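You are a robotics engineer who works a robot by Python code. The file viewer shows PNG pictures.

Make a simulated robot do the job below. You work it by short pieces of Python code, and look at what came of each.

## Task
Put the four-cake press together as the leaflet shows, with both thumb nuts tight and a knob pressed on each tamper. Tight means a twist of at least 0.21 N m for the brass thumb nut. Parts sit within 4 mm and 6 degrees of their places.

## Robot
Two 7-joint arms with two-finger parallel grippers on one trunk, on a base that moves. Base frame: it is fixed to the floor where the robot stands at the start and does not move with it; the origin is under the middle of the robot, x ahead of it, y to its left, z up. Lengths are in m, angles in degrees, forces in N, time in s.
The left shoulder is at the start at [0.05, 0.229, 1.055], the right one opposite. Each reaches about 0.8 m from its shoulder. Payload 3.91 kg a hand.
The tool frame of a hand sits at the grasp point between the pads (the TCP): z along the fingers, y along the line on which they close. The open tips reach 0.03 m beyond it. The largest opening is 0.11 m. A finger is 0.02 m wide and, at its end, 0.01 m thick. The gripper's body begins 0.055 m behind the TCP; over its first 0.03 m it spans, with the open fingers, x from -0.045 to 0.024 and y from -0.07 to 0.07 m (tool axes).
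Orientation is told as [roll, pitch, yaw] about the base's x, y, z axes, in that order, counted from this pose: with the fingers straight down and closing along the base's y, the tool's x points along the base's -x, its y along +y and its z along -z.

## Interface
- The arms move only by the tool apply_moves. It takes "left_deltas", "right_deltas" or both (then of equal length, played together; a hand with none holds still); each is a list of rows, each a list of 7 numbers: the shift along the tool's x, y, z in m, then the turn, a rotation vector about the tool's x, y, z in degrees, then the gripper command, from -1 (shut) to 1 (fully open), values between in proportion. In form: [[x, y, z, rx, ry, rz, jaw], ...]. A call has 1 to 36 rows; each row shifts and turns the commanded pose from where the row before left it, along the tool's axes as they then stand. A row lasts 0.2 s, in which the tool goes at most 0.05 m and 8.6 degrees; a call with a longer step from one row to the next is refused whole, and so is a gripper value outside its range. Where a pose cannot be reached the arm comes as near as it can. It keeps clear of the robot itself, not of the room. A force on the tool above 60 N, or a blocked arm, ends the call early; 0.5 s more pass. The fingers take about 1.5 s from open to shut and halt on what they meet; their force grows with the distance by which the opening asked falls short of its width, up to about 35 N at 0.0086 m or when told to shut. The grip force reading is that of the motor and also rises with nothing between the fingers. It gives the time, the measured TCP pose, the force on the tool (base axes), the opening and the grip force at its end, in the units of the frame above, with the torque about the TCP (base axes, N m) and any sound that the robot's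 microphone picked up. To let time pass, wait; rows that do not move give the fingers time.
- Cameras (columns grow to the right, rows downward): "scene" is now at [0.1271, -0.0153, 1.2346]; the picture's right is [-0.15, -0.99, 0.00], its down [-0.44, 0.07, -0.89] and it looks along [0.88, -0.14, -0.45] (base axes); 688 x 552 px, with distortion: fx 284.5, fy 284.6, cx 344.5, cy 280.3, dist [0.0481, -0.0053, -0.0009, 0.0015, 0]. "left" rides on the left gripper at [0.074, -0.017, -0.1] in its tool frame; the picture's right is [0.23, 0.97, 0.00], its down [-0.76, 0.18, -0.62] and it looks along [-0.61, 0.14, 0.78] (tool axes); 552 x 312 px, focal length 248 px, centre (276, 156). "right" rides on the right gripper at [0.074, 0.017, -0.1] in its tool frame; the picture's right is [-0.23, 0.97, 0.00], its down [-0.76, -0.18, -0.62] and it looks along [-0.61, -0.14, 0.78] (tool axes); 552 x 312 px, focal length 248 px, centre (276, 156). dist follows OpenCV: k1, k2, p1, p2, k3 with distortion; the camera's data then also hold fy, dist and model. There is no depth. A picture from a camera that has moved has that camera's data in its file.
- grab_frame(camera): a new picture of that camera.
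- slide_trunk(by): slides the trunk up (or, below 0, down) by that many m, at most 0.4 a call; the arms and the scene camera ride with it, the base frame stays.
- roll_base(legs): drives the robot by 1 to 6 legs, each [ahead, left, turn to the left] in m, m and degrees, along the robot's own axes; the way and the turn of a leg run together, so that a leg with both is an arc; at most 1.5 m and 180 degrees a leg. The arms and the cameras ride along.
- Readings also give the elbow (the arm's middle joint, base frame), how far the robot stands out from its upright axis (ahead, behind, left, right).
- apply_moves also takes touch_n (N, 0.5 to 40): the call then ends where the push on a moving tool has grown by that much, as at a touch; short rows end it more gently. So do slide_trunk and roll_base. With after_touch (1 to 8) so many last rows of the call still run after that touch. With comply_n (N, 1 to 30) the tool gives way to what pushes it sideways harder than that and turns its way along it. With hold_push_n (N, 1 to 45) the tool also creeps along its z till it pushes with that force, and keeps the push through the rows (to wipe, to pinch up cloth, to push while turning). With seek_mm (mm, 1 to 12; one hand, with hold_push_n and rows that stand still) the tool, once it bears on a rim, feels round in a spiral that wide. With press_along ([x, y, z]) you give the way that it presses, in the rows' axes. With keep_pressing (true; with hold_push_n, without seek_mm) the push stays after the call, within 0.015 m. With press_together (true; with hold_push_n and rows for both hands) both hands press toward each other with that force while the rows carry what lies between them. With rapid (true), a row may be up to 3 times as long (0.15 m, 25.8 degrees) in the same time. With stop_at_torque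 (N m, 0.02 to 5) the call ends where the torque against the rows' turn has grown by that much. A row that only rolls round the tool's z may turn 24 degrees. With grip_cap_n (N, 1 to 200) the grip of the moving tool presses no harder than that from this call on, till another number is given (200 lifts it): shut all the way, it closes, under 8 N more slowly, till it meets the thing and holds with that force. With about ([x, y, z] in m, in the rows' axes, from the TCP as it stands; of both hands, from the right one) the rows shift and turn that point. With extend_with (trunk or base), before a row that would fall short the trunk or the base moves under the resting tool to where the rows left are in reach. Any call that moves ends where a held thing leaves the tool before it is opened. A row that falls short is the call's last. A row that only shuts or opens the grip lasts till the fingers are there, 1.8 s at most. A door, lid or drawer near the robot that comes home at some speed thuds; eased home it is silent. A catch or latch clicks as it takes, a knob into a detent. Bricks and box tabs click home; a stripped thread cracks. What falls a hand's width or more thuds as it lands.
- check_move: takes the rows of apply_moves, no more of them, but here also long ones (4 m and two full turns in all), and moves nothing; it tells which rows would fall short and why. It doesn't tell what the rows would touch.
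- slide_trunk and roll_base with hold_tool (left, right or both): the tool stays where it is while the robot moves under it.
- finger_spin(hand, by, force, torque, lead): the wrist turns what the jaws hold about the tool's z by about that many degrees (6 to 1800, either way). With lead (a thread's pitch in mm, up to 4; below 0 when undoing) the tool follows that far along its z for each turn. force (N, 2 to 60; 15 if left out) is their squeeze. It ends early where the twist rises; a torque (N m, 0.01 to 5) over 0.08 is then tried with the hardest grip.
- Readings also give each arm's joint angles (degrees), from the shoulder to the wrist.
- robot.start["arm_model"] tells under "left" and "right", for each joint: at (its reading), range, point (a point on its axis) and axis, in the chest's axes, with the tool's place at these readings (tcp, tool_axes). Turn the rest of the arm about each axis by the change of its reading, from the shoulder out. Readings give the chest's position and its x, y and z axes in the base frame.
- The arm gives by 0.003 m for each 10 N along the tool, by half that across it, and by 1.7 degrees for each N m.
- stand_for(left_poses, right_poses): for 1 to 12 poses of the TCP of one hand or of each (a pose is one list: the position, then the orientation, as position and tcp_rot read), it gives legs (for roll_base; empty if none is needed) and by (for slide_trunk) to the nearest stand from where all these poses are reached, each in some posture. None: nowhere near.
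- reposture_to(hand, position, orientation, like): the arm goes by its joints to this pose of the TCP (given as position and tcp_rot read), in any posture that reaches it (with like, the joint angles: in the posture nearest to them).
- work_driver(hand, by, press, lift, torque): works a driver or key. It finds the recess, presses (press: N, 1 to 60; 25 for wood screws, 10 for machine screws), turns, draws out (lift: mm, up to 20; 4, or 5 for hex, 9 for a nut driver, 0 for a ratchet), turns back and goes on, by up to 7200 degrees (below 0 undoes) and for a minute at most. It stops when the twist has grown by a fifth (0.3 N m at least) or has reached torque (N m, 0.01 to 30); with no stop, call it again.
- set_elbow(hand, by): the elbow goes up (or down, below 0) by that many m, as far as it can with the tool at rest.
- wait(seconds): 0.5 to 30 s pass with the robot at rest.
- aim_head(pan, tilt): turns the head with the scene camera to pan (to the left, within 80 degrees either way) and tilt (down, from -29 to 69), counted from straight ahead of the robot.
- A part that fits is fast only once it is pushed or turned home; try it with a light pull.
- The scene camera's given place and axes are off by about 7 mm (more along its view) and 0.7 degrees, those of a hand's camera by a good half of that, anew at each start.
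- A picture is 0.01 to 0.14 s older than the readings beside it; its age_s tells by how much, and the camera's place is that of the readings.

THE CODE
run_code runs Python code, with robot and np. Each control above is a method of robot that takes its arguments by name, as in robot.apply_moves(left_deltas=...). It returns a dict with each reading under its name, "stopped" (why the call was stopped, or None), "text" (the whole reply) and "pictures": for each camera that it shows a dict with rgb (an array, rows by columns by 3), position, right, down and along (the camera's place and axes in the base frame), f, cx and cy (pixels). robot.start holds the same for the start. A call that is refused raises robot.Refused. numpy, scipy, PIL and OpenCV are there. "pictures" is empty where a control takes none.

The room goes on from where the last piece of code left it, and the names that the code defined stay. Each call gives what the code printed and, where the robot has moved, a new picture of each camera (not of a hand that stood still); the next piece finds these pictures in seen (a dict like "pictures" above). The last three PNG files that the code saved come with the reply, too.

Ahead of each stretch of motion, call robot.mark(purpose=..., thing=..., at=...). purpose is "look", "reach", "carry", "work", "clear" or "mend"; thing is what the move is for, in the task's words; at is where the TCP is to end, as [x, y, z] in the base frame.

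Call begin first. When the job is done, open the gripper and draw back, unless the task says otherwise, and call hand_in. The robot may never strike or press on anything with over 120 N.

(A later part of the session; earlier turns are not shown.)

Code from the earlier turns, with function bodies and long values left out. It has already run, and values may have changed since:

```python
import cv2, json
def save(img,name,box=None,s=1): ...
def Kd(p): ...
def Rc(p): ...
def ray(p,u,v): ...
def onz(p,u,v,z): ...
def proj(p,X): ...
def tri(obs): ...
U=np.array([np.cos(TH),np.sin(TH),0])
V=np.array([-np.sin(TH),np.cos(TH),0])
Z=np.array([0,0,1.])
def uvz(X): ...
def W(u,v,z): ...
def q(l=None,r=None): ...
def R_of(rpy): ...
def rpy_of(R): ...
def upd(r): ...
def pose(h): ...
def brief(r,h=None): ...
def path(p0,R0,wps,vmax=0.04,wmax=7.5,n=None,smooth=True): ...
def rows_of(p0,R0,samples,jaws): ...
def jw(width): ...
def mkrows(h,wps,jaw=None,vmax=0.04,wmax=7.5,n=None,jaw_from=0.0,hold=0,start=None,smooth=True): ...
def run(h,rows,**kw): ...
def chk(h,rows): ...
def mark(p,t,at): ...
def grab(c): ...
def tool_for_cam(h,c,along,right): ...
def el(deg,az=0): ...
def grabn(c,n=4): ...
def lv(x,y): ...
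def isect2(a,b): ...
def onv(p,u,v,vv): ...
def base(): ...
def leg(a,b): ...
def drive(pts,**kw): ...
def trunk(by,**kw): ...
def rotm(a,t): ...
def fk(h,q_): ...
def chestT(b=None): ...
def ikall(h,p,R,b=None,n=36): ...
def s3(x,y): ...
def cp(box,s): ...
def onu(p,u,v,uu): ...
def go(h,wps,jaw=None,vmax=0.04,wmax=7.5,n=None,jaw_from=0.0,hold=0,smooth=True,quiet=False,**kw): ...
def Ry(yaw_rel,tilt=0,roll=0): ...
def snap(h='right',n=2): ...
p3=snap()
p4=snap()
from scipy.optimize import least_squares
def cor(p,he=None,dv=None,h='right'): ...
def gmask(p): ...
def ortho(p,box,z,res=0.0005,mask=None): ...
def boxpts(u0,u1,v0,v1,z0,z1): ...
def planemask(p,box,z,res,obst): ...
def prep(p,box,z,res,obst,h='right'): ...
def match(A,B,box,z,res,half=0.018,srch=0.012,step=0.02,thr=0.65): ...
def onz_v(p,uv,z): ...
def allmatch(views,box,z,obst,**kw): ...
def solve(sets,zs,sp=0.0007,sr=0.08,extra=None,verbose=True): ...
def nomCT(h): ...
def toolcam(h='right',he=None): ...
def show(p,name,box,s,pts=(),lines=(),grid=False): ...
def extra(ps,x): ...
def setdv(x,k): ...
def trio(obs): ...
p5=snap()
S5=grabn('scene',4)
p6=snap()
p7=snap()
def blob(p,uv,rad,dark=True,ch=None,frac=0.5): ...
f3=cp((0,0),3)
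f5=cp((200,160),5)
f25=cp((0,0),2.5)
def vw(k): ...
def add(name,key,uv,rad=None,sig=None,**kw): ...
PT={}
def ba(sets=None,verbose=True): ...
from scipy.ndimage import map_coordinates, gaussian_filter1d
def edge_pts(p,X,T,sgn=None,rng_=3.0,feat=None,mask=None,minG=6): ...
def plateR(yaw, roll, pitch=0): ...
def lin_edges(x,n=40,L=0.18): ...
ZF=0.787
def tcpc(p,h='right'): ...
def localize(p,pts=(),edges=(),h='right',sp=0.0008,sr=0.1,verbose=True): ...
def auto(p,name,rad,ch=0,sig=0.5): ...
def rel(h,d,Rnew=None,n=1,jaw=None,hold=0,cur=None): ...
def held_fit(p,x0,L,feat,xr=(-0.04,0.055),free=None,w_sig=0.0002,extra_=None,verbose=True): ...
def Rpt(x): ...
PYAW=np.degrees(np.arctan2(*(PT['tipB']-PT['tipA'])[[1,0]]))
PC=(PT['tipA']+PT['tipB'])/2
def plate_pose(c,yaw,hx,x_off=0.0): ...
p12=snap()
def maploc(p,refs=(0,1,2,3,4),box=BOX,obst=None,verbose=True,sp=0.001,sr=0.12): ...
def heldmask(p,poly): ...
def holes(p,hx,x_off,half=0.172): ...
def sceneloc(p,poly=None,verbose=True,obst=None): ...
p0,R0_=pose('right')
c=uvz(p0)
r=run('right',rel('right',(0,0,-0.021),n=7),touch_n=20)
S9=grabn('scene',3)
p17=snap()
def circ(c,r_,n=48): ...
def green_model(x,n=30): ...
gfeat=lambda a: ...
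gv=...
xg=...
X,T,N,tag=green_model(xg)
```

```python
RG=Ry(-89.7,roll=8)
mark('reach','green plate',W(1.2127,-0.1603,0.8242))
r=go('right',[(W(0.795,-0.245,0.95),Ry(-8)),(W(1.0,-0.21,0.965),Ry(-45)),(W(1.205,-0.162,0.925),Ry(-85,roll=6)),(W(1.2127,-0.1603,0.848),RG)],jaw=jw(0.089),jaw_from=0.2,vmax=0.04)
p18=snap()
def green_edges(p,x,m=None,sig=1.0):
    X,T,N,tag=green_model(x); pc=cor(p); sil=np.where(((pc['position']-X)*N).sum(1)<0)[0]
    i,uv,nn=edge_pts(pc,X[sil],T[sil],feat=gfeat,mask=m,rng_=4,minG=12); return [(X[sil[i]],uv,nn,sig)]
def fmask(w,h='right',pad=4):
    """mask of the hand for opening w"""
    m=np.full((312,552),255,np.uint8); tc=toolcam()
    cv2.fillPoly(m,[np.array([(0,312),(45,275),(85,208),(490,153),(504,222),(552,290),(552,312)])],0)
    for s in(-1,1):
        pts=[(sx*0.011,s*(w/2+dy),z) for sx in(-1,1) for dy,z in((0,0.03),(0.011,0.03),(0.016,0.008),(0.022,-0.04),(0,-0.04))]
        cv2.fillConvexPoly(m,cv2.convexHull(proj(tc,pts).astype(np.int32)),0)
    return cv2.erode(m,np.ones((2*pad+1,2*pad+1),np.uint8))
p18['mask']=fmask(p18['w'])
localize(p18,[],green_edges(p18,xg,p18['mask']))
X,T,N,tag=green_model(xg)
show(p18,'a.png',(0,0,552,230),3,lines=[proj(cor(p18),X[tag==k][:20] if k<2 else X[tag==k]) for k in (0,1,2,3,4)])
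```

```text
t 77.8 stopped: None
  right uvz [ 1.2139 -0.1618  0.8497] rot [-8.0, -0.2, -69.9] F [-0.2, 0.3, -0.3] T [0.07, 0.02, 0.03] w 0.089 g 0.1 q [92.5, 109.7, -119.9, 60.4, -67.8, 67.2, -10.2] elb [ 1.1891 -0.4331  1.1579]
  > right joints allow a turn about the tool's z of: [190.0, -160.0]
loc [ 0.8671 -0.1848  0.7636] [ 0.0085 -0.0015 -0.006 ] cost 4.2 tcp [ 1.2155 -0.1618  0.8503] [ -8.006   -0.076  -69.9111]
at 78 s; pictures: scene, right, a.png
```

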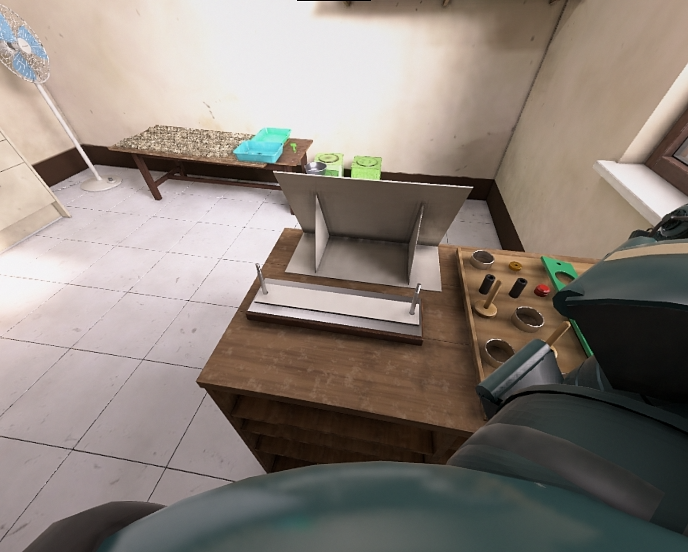

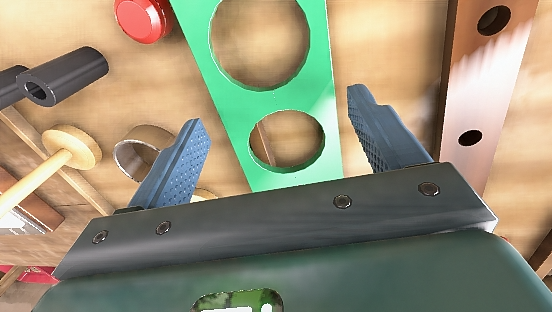

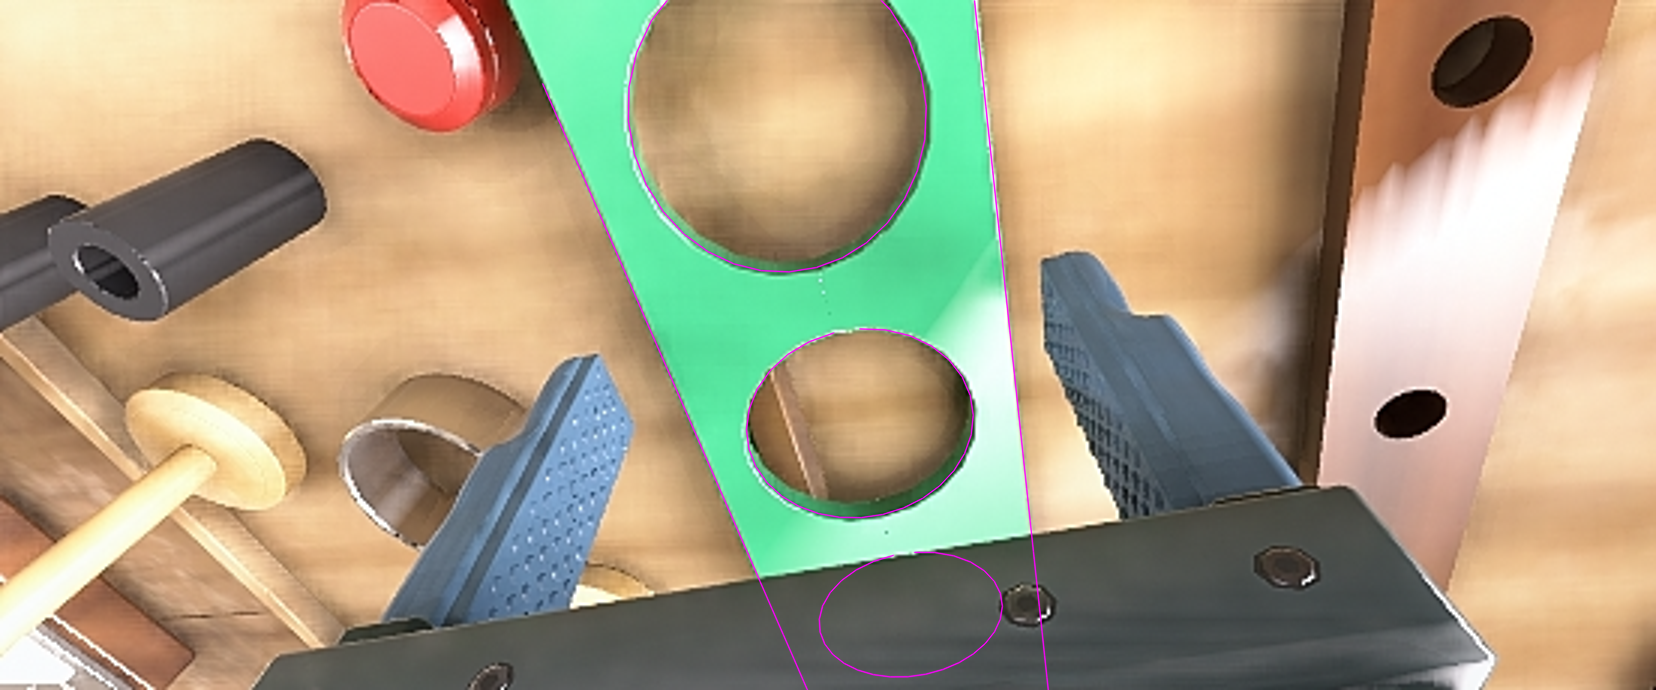

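```python
c=uvz(tcpc(p18)[0]); d=np.array([1.2125,-0.1603,0.8242])-c
rows=rel('right',(d[0],d[1],-0.016),Rnew=rotm(Z,np.radians(0.55)),n=3)+rel('right',(0,0,-0.014),n=8)
r=run('right',rows,touch_n=2.0); brief(r,'right')
assert r['stopped'] and abs(uvz(r['right_position'])[2]-0.8242)<0.003
r=run('right',[[0,0,0,0,0,0,-1]],grip_cap_n=32); brief(r,'right')
mark('carry','green plate',W(0.657,-0.2446,0.84))
r=run('right',rel('right',(0,0,0.004),n=1)+rel('right',(0,0,0.046),n=3)); brief(r,'right')
p19=snap(); show(p19,'a.png',(0,0,552,230),3)
```

```text
t 80.4 stopped: stopped in row 10 (right hand): the force on the tool changed by as much as was asked; the commanded pose now lies on the row's line, as far along as the tool got
  right uvz [ 1.2114 -0.1616  0.8249] rot [-7.9, -0.2, -69.3] F [-1.3, 0.3, 0.2] T [0.03, -0.03, -0.01] w 0.089 g 0.1 q [94.8, 107.1, -128.0, 58.1, -63.4, 63.0, -12.5] elb [ 1.1828 -0.4216  1.1532]
  > right joints allow a turn about the tool's z of: [190.0, -160.0]
  > stopped in row 10 (right hand): the force on the tool changed by as much as was asked; the commanded pose now lies on the row's line, as far along as the tool got
t 81.3 stopped: None
  right uvz [ 1.2116 -0.1616  0.8249] rot [-7.9, -0.2, -69.3] F [-0.2, 0.4, -0.3] T [-0.02, 0.05, -0.01] w 0.08 g 34.7 q [94.8, 107.1, -128.0, 58.1, -63.4, 63.0, -12.5] elb [ 1.1828 -0.4216  1.1532]
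  > right joints allow a turn about the tool's z of: [190.0, -160.0]
t 82.7 stopped: None
  right uvz [ 1.2113 -0.162   0.8753] rot [-7.9, -0.3, -69.6] F [-0.1, 0.2, -1.7] T [0.03, -0.02, -0.01] w 0.08 g 34.2 q [87.9, 111.4, -111.9, 63.5, -69.9, 70.4, -8.4] elb [ 1.1904 -0.4413  1.1691]
  > right joints allow a turn about the tool's z of: [180.0, -160.0]
at 83 s; pictures: scene, right, a.png
```

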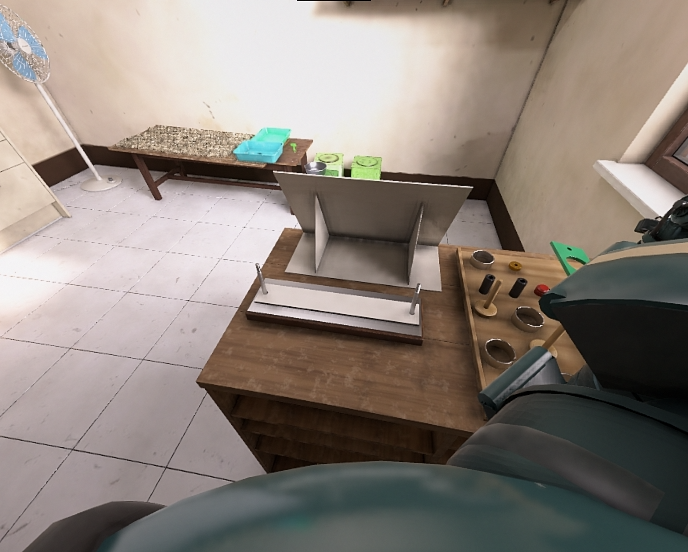

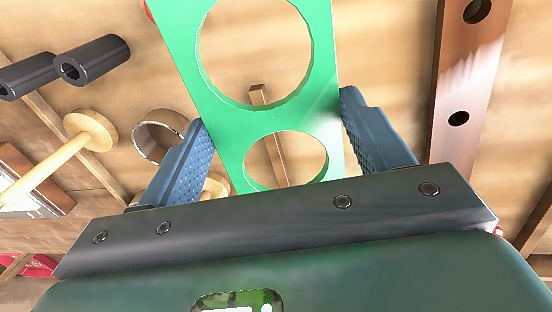

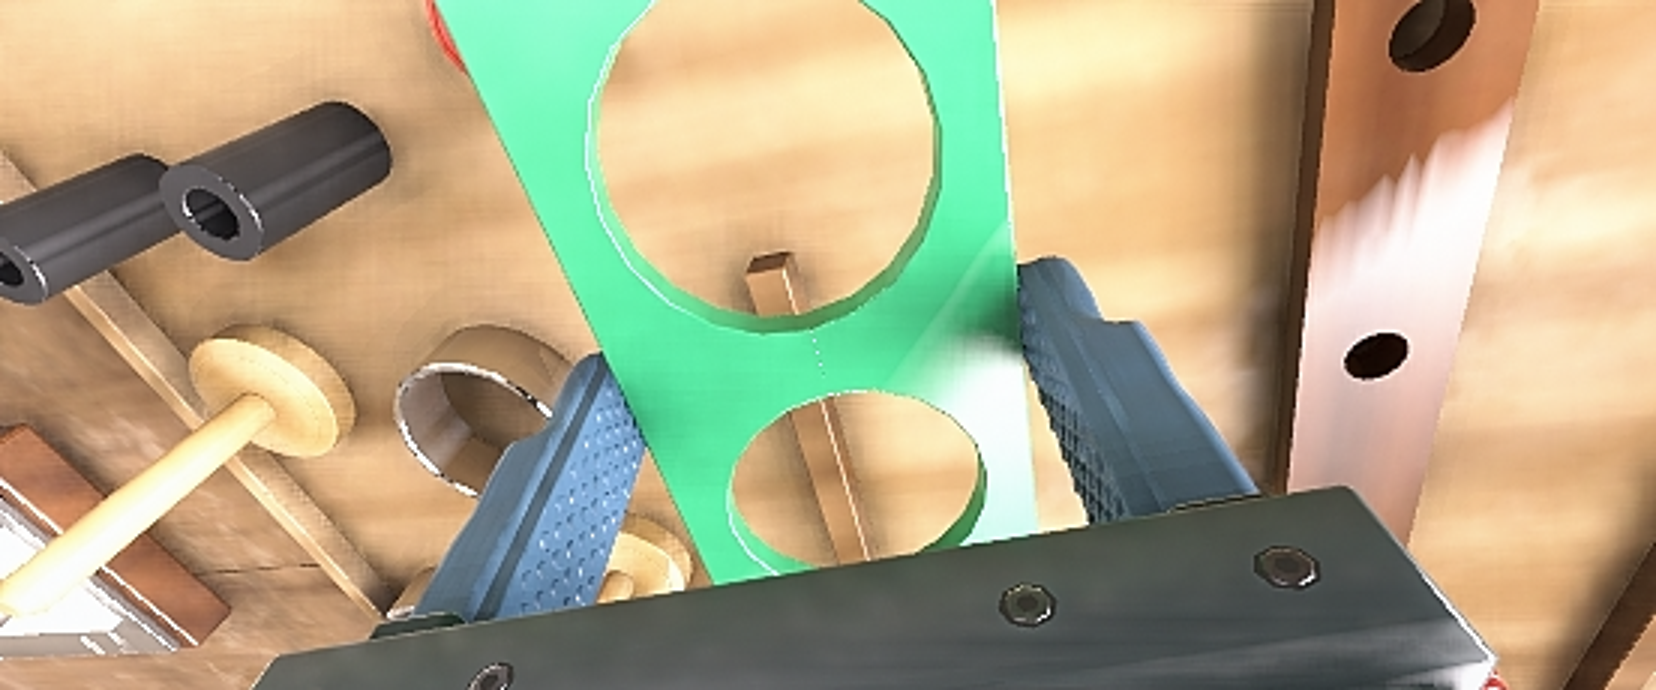

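```python
def gtool(x,n=60):
    # x: cx,cy,cz(top face),yaw,roll,pitch,thick,rad,width
    R=rotm([0,0,1],np.radians(x[3]))@rotm([0,1,0],np.radians(x[5]))@rotm([1,0,0],np.radians(x[4])); c=np.array(x[:3]); X=[];T=[];N=[]
    s=np.linspace(-0.05,0.07,n)[:,None]
    for sg in(1,-1): X.append(c+s*R[:,0]+sg*x[8]/2*R[:,1]); T.append(np.tile(R[:,0],(n,1))); N.append(np.tile(sg*R[:,1],(n,1)))
    a=np.linspace(0,2*np.pi,n,endpoint=False)[:,None]
    for o in(-.5,.5):
        e=np.cos(a)*R[:,0]+np.sin(a)*R[:,1]; X.append(c+o*0.074*R[:,0]+x[7]*e); T.append(-np.sin(a)*R[:,0]+np.cos(a)*R[:,1]); N.append(-e)
    X=np.vstack(X);T=np.vstack(T);N=np.vstack(N)
    vis=((toolcam()['position']-X)*N).sum(1)>0
    return X+vis[:,None]*x[6]*R[:,2],T
def gfit(p,x0,verbose=True):
    tc=dict(toolcam()); tc['rgb']=p['rgb']; x=np.array(x0,float); sig=np.array([.003,.001,.002,1,2,1,.0005,.0003,.0002]); m=fmask(p['w'],pad=2)
    for it in range(4):
        X,T=gtool(x); i,uv,nn=edge_pts(tc,X,T,feat=gfeat,mask=m,rng_=6 if it<2 else 2.5,minG=8)
        s=least_squares(lambda y:np.r_[((proj(tc,gtool(y)[0][i])-uv)*nn).sum(1)/0.5,(y-x0)/sig],x,x_scale=sig,loss='soft_l1'); x=s.x
    if verbose: print('mm',x[:3]*1000,'deg',x[3:6],x[6:]*1000,'cost',round(s.cost),len(i),'sd',np.sqrt(np.diag(np.linalg.inv(s.jac.T@s.jac)))[:6]*[1000,1000,1000,1,1,1])
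    return x
g0=np.array([0.001,0,0.0238,0,4.2,0,0.006,0.029,0.080])
gx=gfit(p19,g0); tc=toolcam()
show(p19,'a.png',(130,0,380,200),5,pts=[],lines=[proj(tc,gtool(gx)[0][k*60:(k+1)*60]) for k in range(4)])
```

```text
mm [ 0.793  -0.1057 24.002 ] deg [-0.1752  3.5789 -0.3927] [ 7.8355 29.353  79.6899] cost 56 169 sd [0.1731 0.0805 0.252  0.0656 0.3326 0.1767]
at 83 s; pictures: a.png
```

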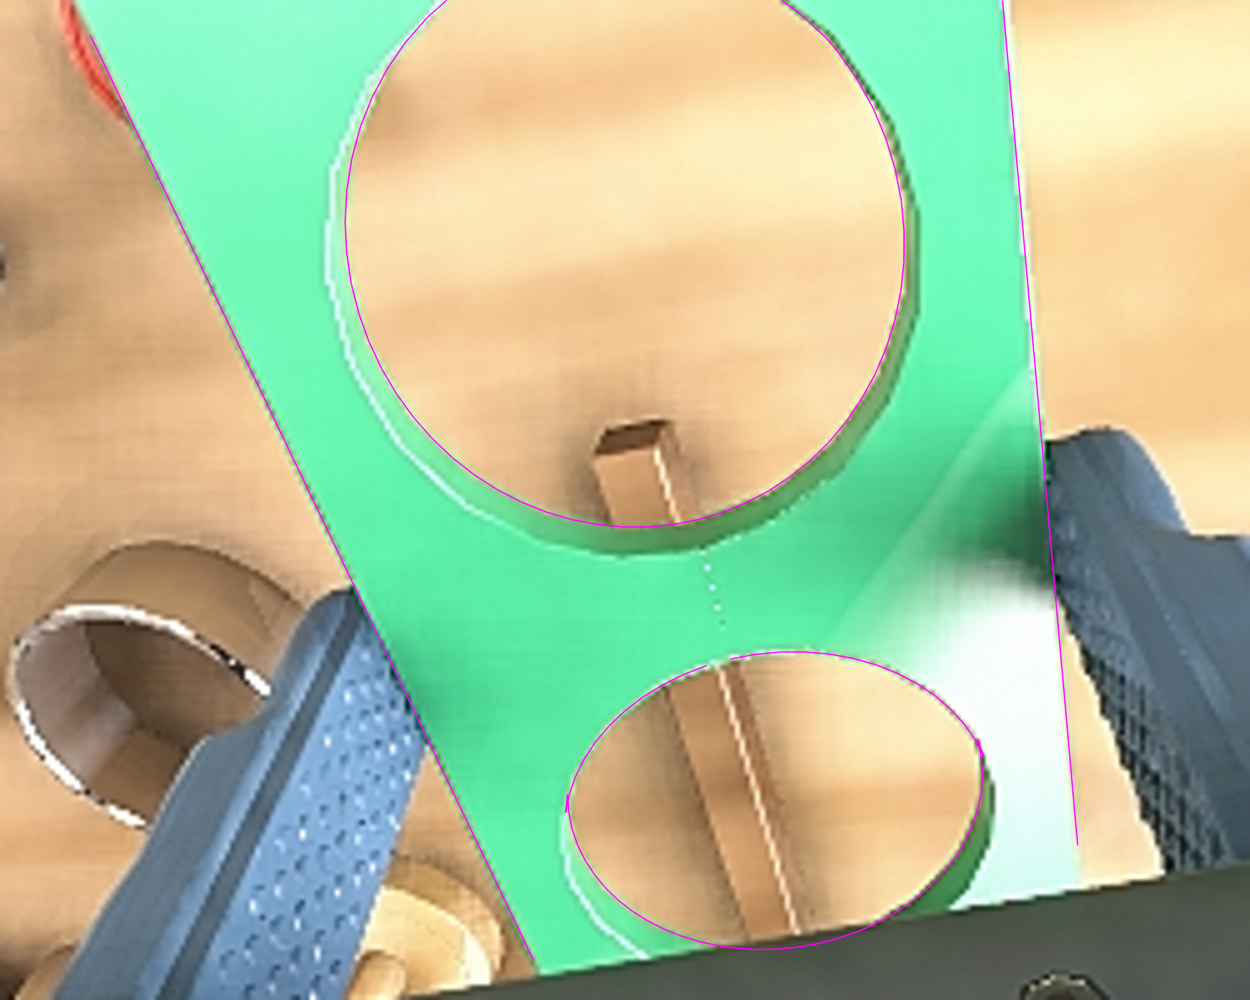

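```python
GX=np.array([gx[1],gx[2],-0.15,3.9,-0.1,0.08]); GXO=0.0009
ph,Rh=plate_pose((PC[0],PC[1],0.921),PYAW,GX,GXO)
r=go('right',[(W(1.205,-0.175,0.945),Ry(-86,roll=6)),(W(1.0,-0.27,0.975),Ry(-42,roll=0)),(ph+W(0.06,-0.005,0.03),Ry(-4,roll=-3.9)),(ph,Rh)],vmax=0.04,wmax=6)
p20=snap(); S10=grabn('scene',4)
GM=[(125,0),(345,0),(345,80),(385,95),(430,165),(125,210),(190,115)]
heldmask(p20,GM); maploc(p20)
gx2=gfit(p20,np.r_[g0[:6],0.007,g0[7:]])
ha,hb=holes(p20,GX,GXO); print('A',(ha-PT['tipA'])*1000,'B',(hb-PT['tipB'])*1000)
def scenecheck(S,ha,hb,name='a.png',ch=None):
    sceneloc(S); s8=cor(S,h='scene'); ims=[]
    for nm,hh in(('tipA',ha),('tipB',hb)):
        t=proj(s8,W(*hh))[0]; bx=(int(t[0])-14,int(t[1])-12,int(t[0])+14,int(t[1])+18)
        ims+=[show(S,None,bx,16,lines=[proj(s8,circ(hh,0.0055))]),show(S,None,bx,16)]
    save(np.hstack(ims),name)
scenecheck(S10,ha,hb)
```

```text
t 87.0 stopped: None
  right uvz [ 0.6594 -0.2498  0.9447] rot [4.2, 0.2, 21.0] F [0.1, -0.1, -1.6] T [0.02, 0.03, -0.02] w 0.08 g 34.8 q [79.1, 56.5, -82.5, 103.7, -100.5, 89.9, 1.2] elb [ 0.9596 -0.2771  1.1375]
  > right joints allow a turn about the tool's z of: [170.0, -170.0]
maploc n 64 rms mm 0.14 dv [0.75 0.66 0.31] [ 0.02 -0.02  0.11] sd [0.47 0.43 0.56] tcp [ 0.659  -0.2506  0.9441]
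mm [-0.2688 -0.2106 24.0487] deg [-0.004   2.2709 -0.0975] [ 9.2303 30.2867 80.248 ] cost 108 164 sd [0.2575 0.0883 0.2886 0.0604 0.393  0.1744]
A [ 1.2483 -5.5541 12.9302] B [ 1.1234 -2.8906 12.7525]
sceneloc n 248 rms 0.22 [-0.7   0.33 -2.74] [ 0.12 -0.02  0.08]
at 87 s; pictures: scene, right, a.png
```

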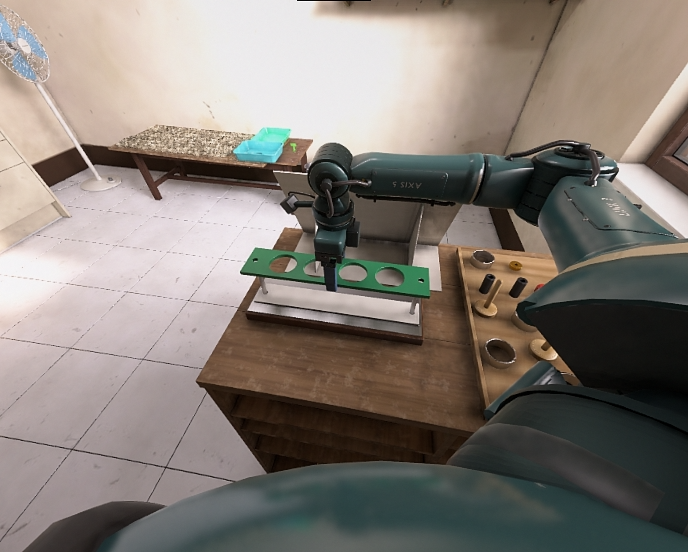

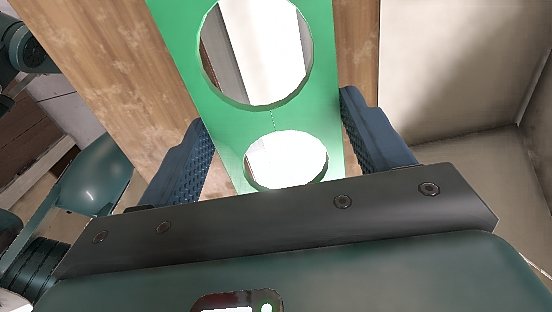

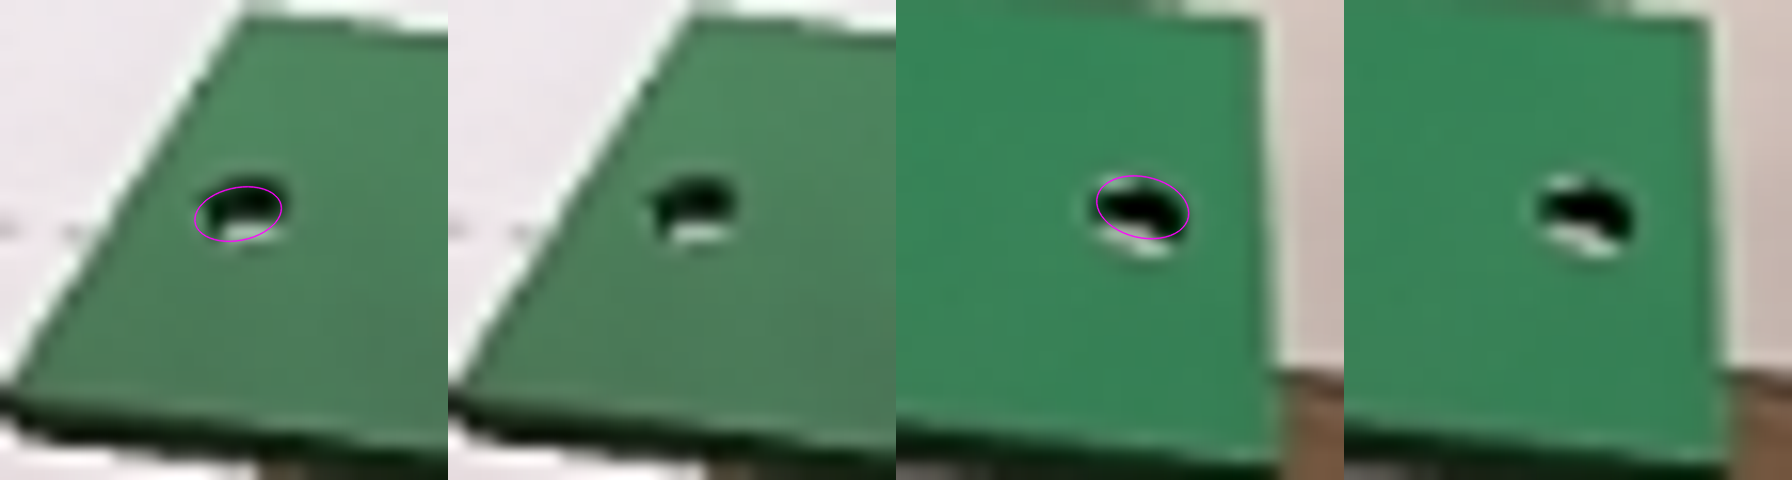

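```python
GX[4]=0.2
def corr(ha,hb,dz,n=2,gain=1.0):
    ea,eb=ha-PT['tipA'],hb-PT['tipB']; d=-(ea+eb)/2*gain; th=-(eb[1]-ea[1])/0.344*gain
    return rel('right',(d[0],d[1],dz),Rnew=rotm(Z,th),n=n)
def where(hx,xo,poly):
    p=snap(); heldmask(p,poly); maploc(p); ha,hb=holes(p,hx,xo); print('A',((ha-PT['tipA'])*1000).round(2),'B',((hb-PT['tipB'])*1000).round(2)); return p,ha,hb
ha,hb=holes(p20,GX,GXO)
r=run('right',corr(ha,hb,-0.003)); brief(r,'right')
p21,ha,hb=where(GX,GXO,GM)
S10=grabn('scene',4); scenecheck(S10,ha,hb)
```

```text
t 87.8 stopped: None
  right uvz [ 0.6578 -0.2448  0.9391] rot [4.3, 0.1, 20.4] F [0.9, 0.4, -2.0] T [-0.02, 0.02, 0.01] w 0.08 g 34.7 q [78.8, 56.2, -82.6, 102.6, -100.7, 89.5, 1.1] elb [ 0.9599 -0.274   1.1356]
  > right joints allow a turn about the tool's z of: [170.0, -170.0]
maploc n 65 rms mm 0.09 dv [-0.01  0.28  0.04] [ 0.03  0.   -0.02] sd [0.42 0.4  0.54] tcp [ 0.6578 -0.2464  0.9406]
A [ 0.05  0.32 10.35] B [-0.05 -0.48  8.21]
sceneloc n 250 rms 0.22 [-0.58  0.52 -2.64] [ 0.1  -0.03  0.08]
at 88 s; pictures: scene, right, a.png
```

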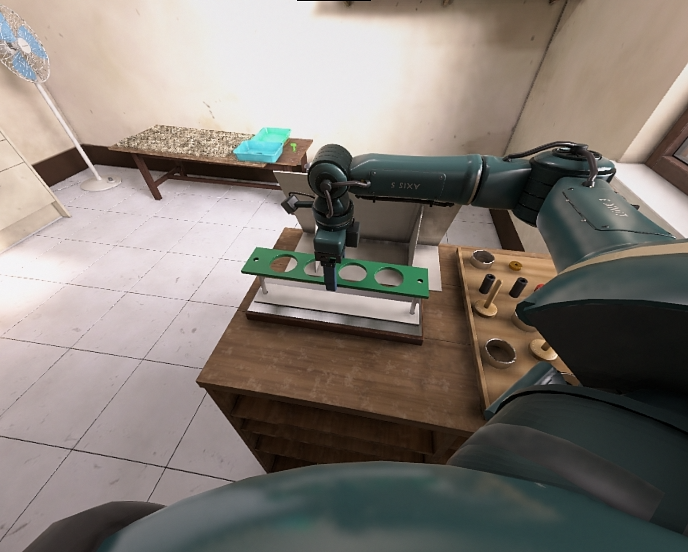

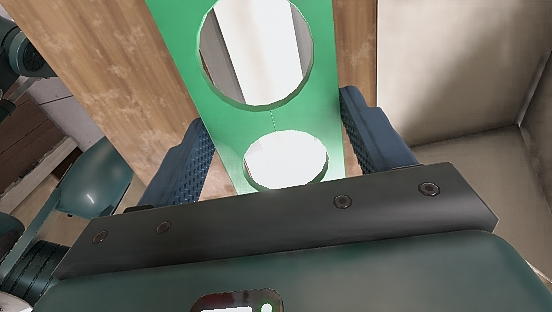

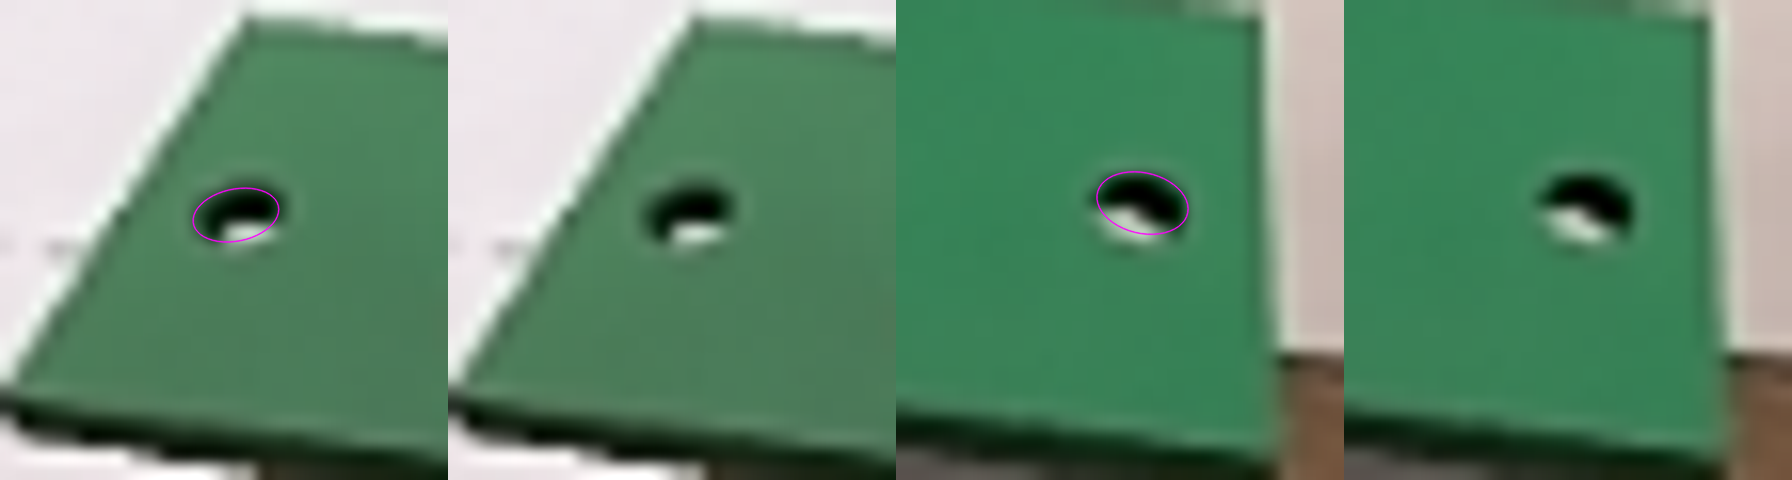

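```python
r=run('right',corr(ha,hb,-0.002,n=1)+rel('right',(0,0,-0.021),n=7),touch_n=2.0); brief(r,'right')
p22,ha,hb=where(GX,GXO,GM)
def moved(pa,pb):
    a,b=[gfeat(p['rgb'].astype(np.float32)) for p in(pa,pb)]; out=[]
    for (x0_,x1_,y0_,y1_) in((135,185,2,30),(315,350,2,30),(205,250,150,185)):
        ga,gb=[(g[y0_:y1_,x0_:x1_]>25).sum(1).mean() for g in(a,b)]; out.append(round(float(gb-ga),2))
    return out
print('edge shift px',moved(p21,p22))
if not r['stopped']:
    r=run('right',corr(ha,hb,-0.002,n=1)+rel('right',(0,0,-0.02),n=7),touch_n=2.0); brief(r,'right')
    p23,ha,hb=where(GX,GXO,GM); print('edge shift px',moved(p21,p23))
S10=grabn('scene',3); show(S10,'a.png',(235,235,455,345),7)
```

```text
t 89.9 stopped: None
  right uvz [ 0.6568 -0.2451  0.9177] rot [4.3, 0.1, 20.4] F [-0.9, -0.6, -1.5] T [0.03, 0.02, 0.0] w 0.08 g 34.8 q [76.4, 55.8, -83.6, 101.8, -102.7, 86.8, 1.0] elb [ 0.9545 -0.2733  1.1265]
  > right joints allow a turn about the tool's z of: [170.0, -170.0]
maploc n 83 rms mm 0.11 dv [ 0.29 -0.4  -0.03] [0.01 0.02 0.04] sd [0.37 0.33 0.49] tcp [ 0.6574 -0.2463  0.9176]
A [ -0.37   0.57 -12.65] B [ -0.47  -0.47 -14.66]
edge shift px [0.0, 0.04, 0.23]
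t 91.9 stopped: None
  right uvz [ 0.658  -0.2459  0.896 ] rot [4.3, 0.0, 20.9] F [0.1, 1.0, -0.9] T [0.03, -0.02, 0.02] w 0.08 g 34.4 q [74.2, 55.3, -84.5, 100.8, -104.5, 84.3, 0.5] elb [ 0.9559 -0.2768  1.1197]
  > right joints allow a turn about the tool's z of: [170.0, -170.0]
maploc n 89 rms mm 0.14 dv [-0.15 -1.04 -0.26] [0.02 0.01 0.04] sd [0.33 0.3  0.49] tcp [ 0.6571 -0.2463  0.8962]
A [ -0.67  -1.2  -34.3 ] B [ -0.8    1.19 -35.93]
edge shift px [0.21, 0.07, 0.31]
at 92 s; pictures: scene, right, a.png
```

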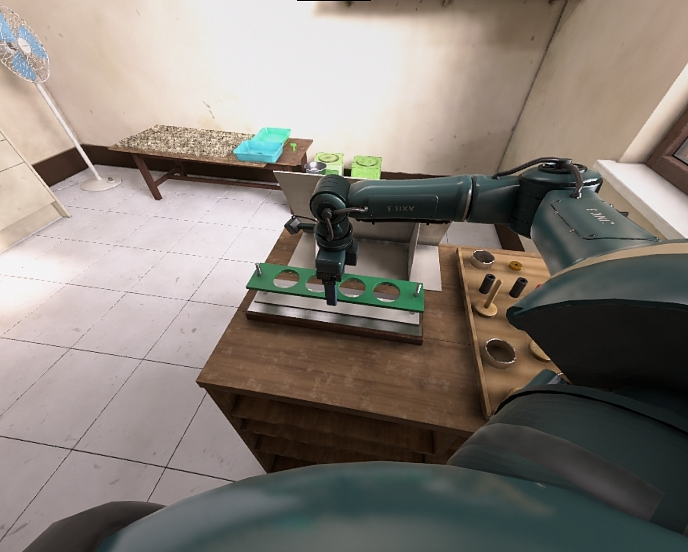

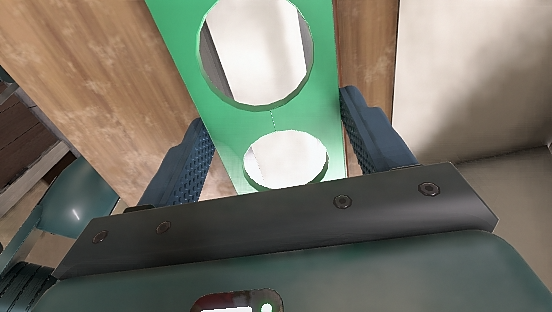

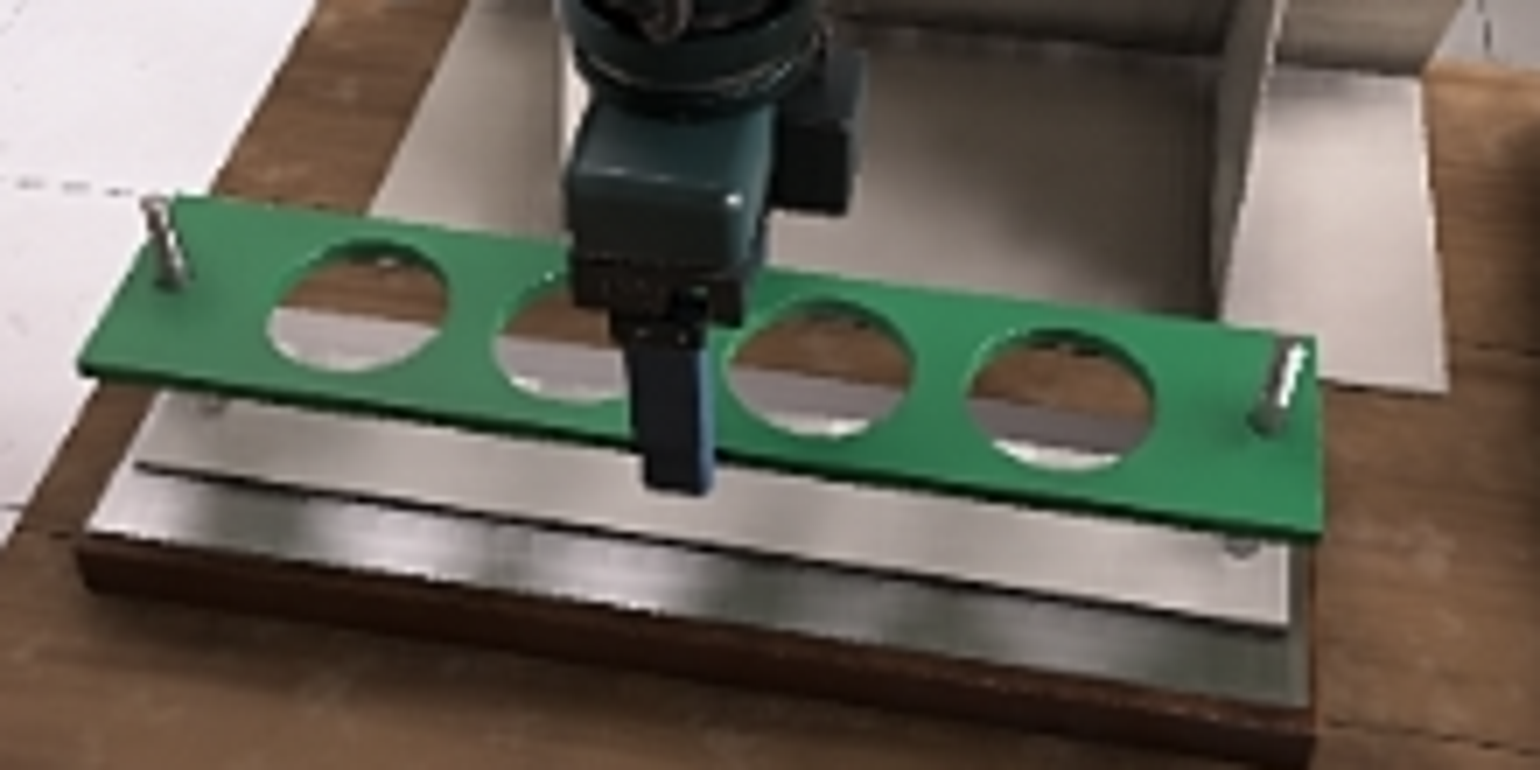

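```python
r=run('right',rel('right',(0.0006,0,-0.004),Rnew=rotm(Z,np.radians(-0.12)),n=1)+rel('right',(0,0,-0.022),n=4),touch_n=2.5); brief(r,'right')
p24,ha,hb=where(GX,GXO,GM); m=moved(p21,p24); print('edge shift px',m)
if not r['stopped'] and max(np.abs(m))<1.5:
    d=-((ha-PT['tipA'])+(hb-PT['tipB']))/2
    r=run('right',rel('right',(0.7*d[0],0.7*d[1],-0.005),n=1)+rel('right',(0,0,-0.015),n=3)+rel('right',(0,0,-0.008),n=4),touch_n=2.5); brief(r,'right')
    p25,ha,hb=where(GX,GXO,GM); print('edge shift px',moved(p21,p25))
S10=grabn('scene',3); show(S10,'a.png',(235,235,455,345),7)
```

```text
t 93.8 stopped: None
  right uvz [ 0.6584 -0.2452  0.8696] rot [4.2, 0.0, 20.9] F [-0.1, 0.9, -1.5] T [0.04, -0.03, -0.02] w 0.08 g 34.3 q [71.5, 54.6, -85.5, 99.5, -106.6, 81.3, 0.4] elb [ 0.956  -0.2775  1.1101]
  > right joints allow a turn about the tool's z of: [170.0, -170.0]
maploc n 84 rms mm 0.11 dv [ 0.26 -0.28  0.32] [ 0.   -0.01 -0.03] sd [0.3  0.26 0.48] tcp [ 0.658  -0.2467  0.8699]
A [  0.27  -1.64 -60.44] B [  0.14   0.76 -62.39]
edge shift px [0.32, 0.21, 0.51]
t 96.0 stopped: stopped in row 8 (right hand): the force on the tool changed by as much as was asked; the commanded pose now lies on the row's line, as far along as the tool got
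  right uvz [ 0.6574 -0.2465  0.847 ] rot [4.2, -0.1, 20.9] F [0.4, -0.1, -1.2] T [-0.03, -0.07, 0.04] w 0.08 g 34.8 q [69.3, 53.5, -86.3, 97.4, -108.2, 78.8, 0.1] elb [ 0.9501 -0.2791  1.0991]
  > right joints allow a turn about the tool's z of: [170.0, -170.0]
  > stopped in row 8 (right hand): the force on the tool changed by as much as was asked; the commanded pose now lies on the row's line, as far along as the tool got
maploc n 80 rms mm 0.13 dv [-0.11  0.71 -0.3 ] [0.02 0.02 0.  ] sd [0.28 0.25 0.47] tcp [ 0.6573 -0.2461  0.8468]
A [ -0.42  -0.9  -83.78] B [ -0.53   1.11 -85.16]
edge shift px [0.29, 0.14, -0.31]
at 96 s; pictures: scene, right, a.png
```

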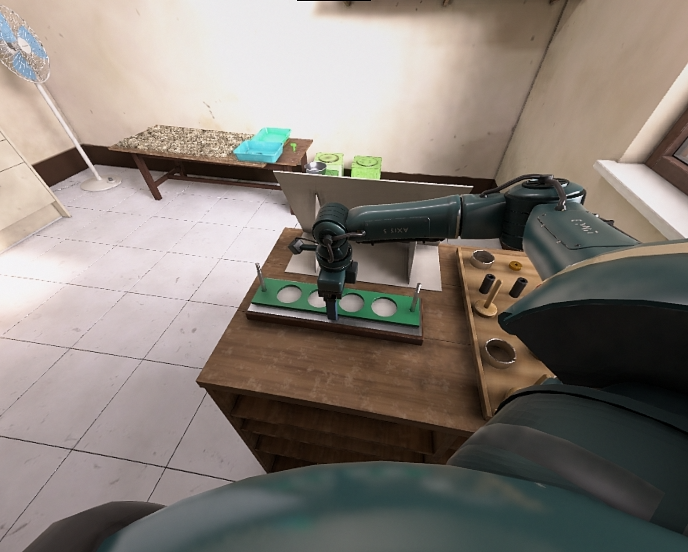

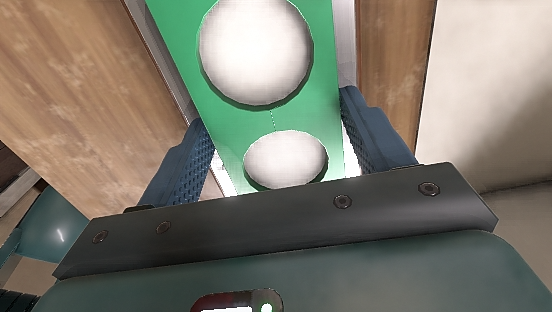

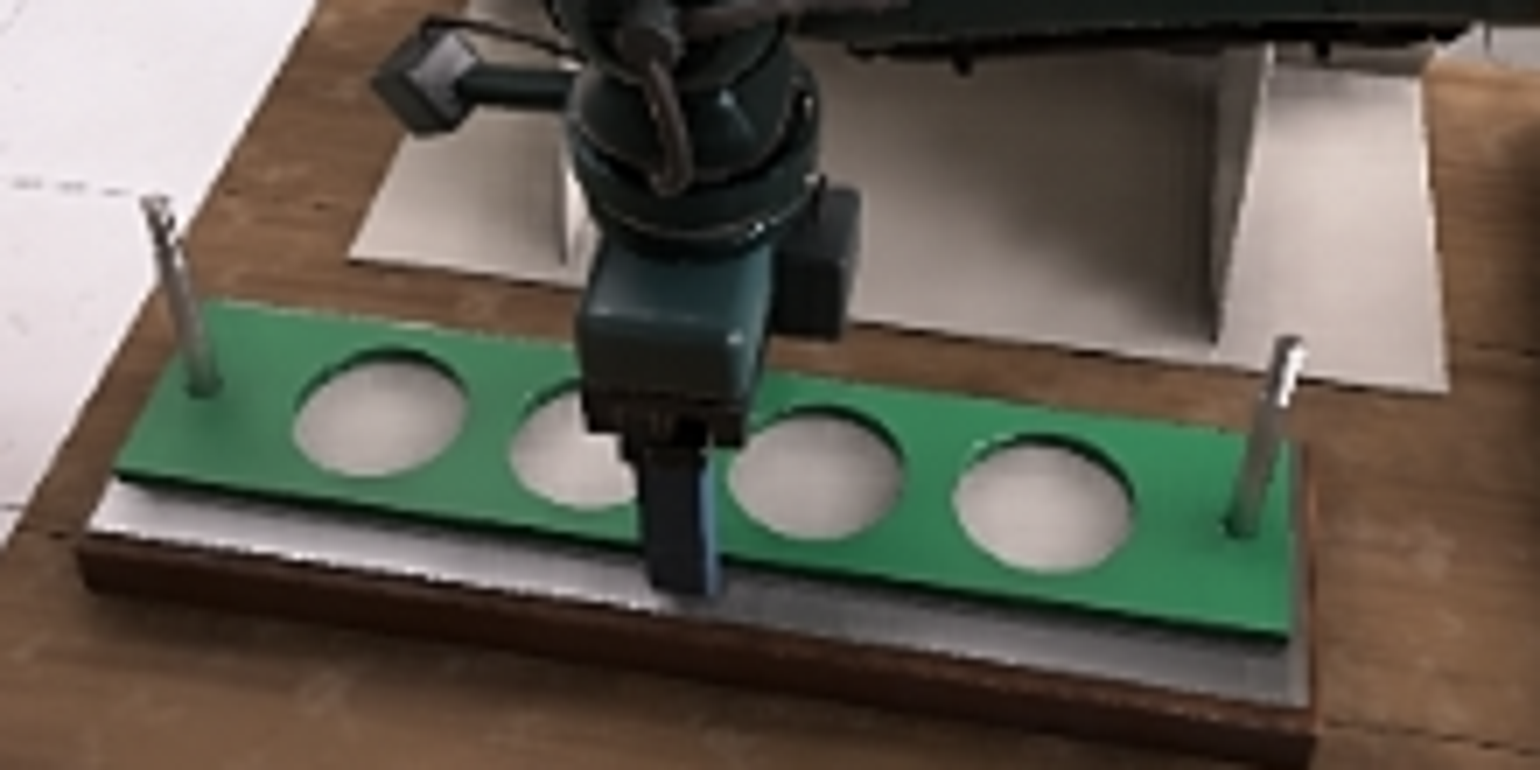

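```python
mark('clear','green plate',W(0.67,-0.25,0.94))
r=run('right',rel('right',(0,0,0.0005),n=1,jaw=jw(0.088))); brief(r,'right')
p26=snap(); p26['mask']=fmask(p26['w']); cv2.fillPoly(p26['mask'],[np.array(GM)],0); maploc(p26)
def ridge_pts(p,X,T,rng_=3,mask=None,minG=15):
    a=proj(p,X); b=proj(p,X+0.001*T); t=b-a; t/=np.linalg.norm(t,axis=1)[:,None]; n=np.c_[-t[:,1],t[:,0]]
    g=p['rgb'][...,2].astype(np.float32); ss=np.arange(-rng_-2,rng_+2.01,0.1); idx=[];out=[]
    for i in range(len(X)):
        if not(3<a[i,0]<g.shape[1]-4 and 2<a[i,1]<g.shape[0]-3): continue
        if mask is not None and mask[int(a[i,1]),int(a[i,0])]==0: continue
        pr=np.mean([map_coordinates(g,[a[i,1]+ss*n[i,1]+k*t[i,1],a[i,0]+ss*n[i,0]+k*t[i,0]],order=1,mode='nearest') for k in(-1,0,1)],0)
        d=gaussian_filter1d(pr,8)-gaussian_filter1d(pr,25); d[:20]=0;d[-20:]=0; j=d.argmax()
        if d[j]<minG or j<=20 or j>=len(ss)-21: continue
        idx.append(i); out.append(a[i]+ss[j]*n[i])
    idx=np.array(idx,int); return idx,np.array(out).reshape(-1,2),n[idx]
def circT(c,r_,n=48):
    a=np.linspace(0,2*np.pi,n,endpoint=False)[:,None]; return W(*c)+r_*(np.cos(a)*U+np.sin(a)*V),-np.sin(a)*U+np.cos(a)*V
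def fitcirc(views,x0,sig,finder=ridge_pts,rngs=(5,3,2),**kw):
    x=np.array(x0,float); sig=np.array(sig)
    for g in rngs:
        X,T=circT(x[:3],x[3]); ob=[finder(p,X,T,rng_=g,mask=m,**kw) for p,m in views]
        f=lambda y:np.r_[np.concatenate([((proj(p,circT(y[:3],y[3])[0][i])-uv)*nn).sum(1)/0.5 for (p,m),(i,uv,nn) in zip(views,ob) if len(i)]),(y-x0)/sig]
        s=least_squares(f,x,x_scale=0.001,loss='cauchy'); x=s.x
    return x,round(s.cost),[len(o[0]) for o in ob]
hv=lambda *ps:[(cor(p),p.get('mask',gmask(p))) for p in ps]
s5v=[(cor(S5,h='scene'),None)]
RINGS={}
for nm,A_,B_,vs in(('r1',(p5,f3(375,245)),(385,555),hv(p4,p5,p6)),('r2',(p5,f3(148,372)),(267,782),hv(p3,p5)),('r3',(p7,f3(185,573)),(557,787),hv(p7,p6)),('r0',(p3,f25(1312,362)),(163,345),hv(p3))):
    X=uvz(tri([(cor(A_[0]),*A_[1]),(s5v[0][0],*f5(*B_))])[0])
    x,c_,n_=fitcirc(vs+s5v,np.r_[X,0.027],[.005,.005,.005,.002]); RINGS[nm]=x; print(nm,X,x,c_,n_)
x=RINGS['r1']
show(p4,'a.png',(430,0,552,80),9,lines=[proj(cor(p4),circ(x[:3],x[3])),proj(cor(p4),circ((x[0],x[1],ZF),x[3]+0.001))])
show(p26,'b.png',(100,0,440,210),3.5)
```

```text
t 96.5 stopped: None
  right uvz [ 0.6573 -0.2464  0.847 ] rot [4.2, -0.1, 20.9] F [0.2, 0.6, 0.2] T [0.0, 0.0, -0.01] w 0.0878 g 0.2 q [69.3, 53.5, -86.3, 97.4, -108.2, 78.8, 0.1] elb [ 0.9501 -0.2791  1.0991]
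  > right joints allow a turn about the tool's z of: [170.0, -170.0]
maploc n 64 rms mm 0.12 dv [ 0.    0.71 -0.23] [ 0.03  0.02 -0.01] sd [0.3  0.28 0.51] tcp [ 0.6574 -0.246   0.8469]
r1 [ 1.0833 -0.1986  0.8052] [ 1.0838 -0.1988  0.8087  0.0271] 29 [41, 43, 26, 33]
r2 [ 1.0027 -0.3028  0.8051] [ 1.0045 -0.3029  0.8088  0.0272] 26 [29, 41, 46]
r3 [ 1.1117 -0.3563  0.8056] [ 1.1118 -0.357   0.8083  0.0273] 11 [35, 23, 33]
r0 [1.0185 0.001  0.8056] [ 1.0186 -0.002   0.8088  0.0279] 18 [38, 33]
at 97 s; pictures: scene, right, a.png, b.png
```

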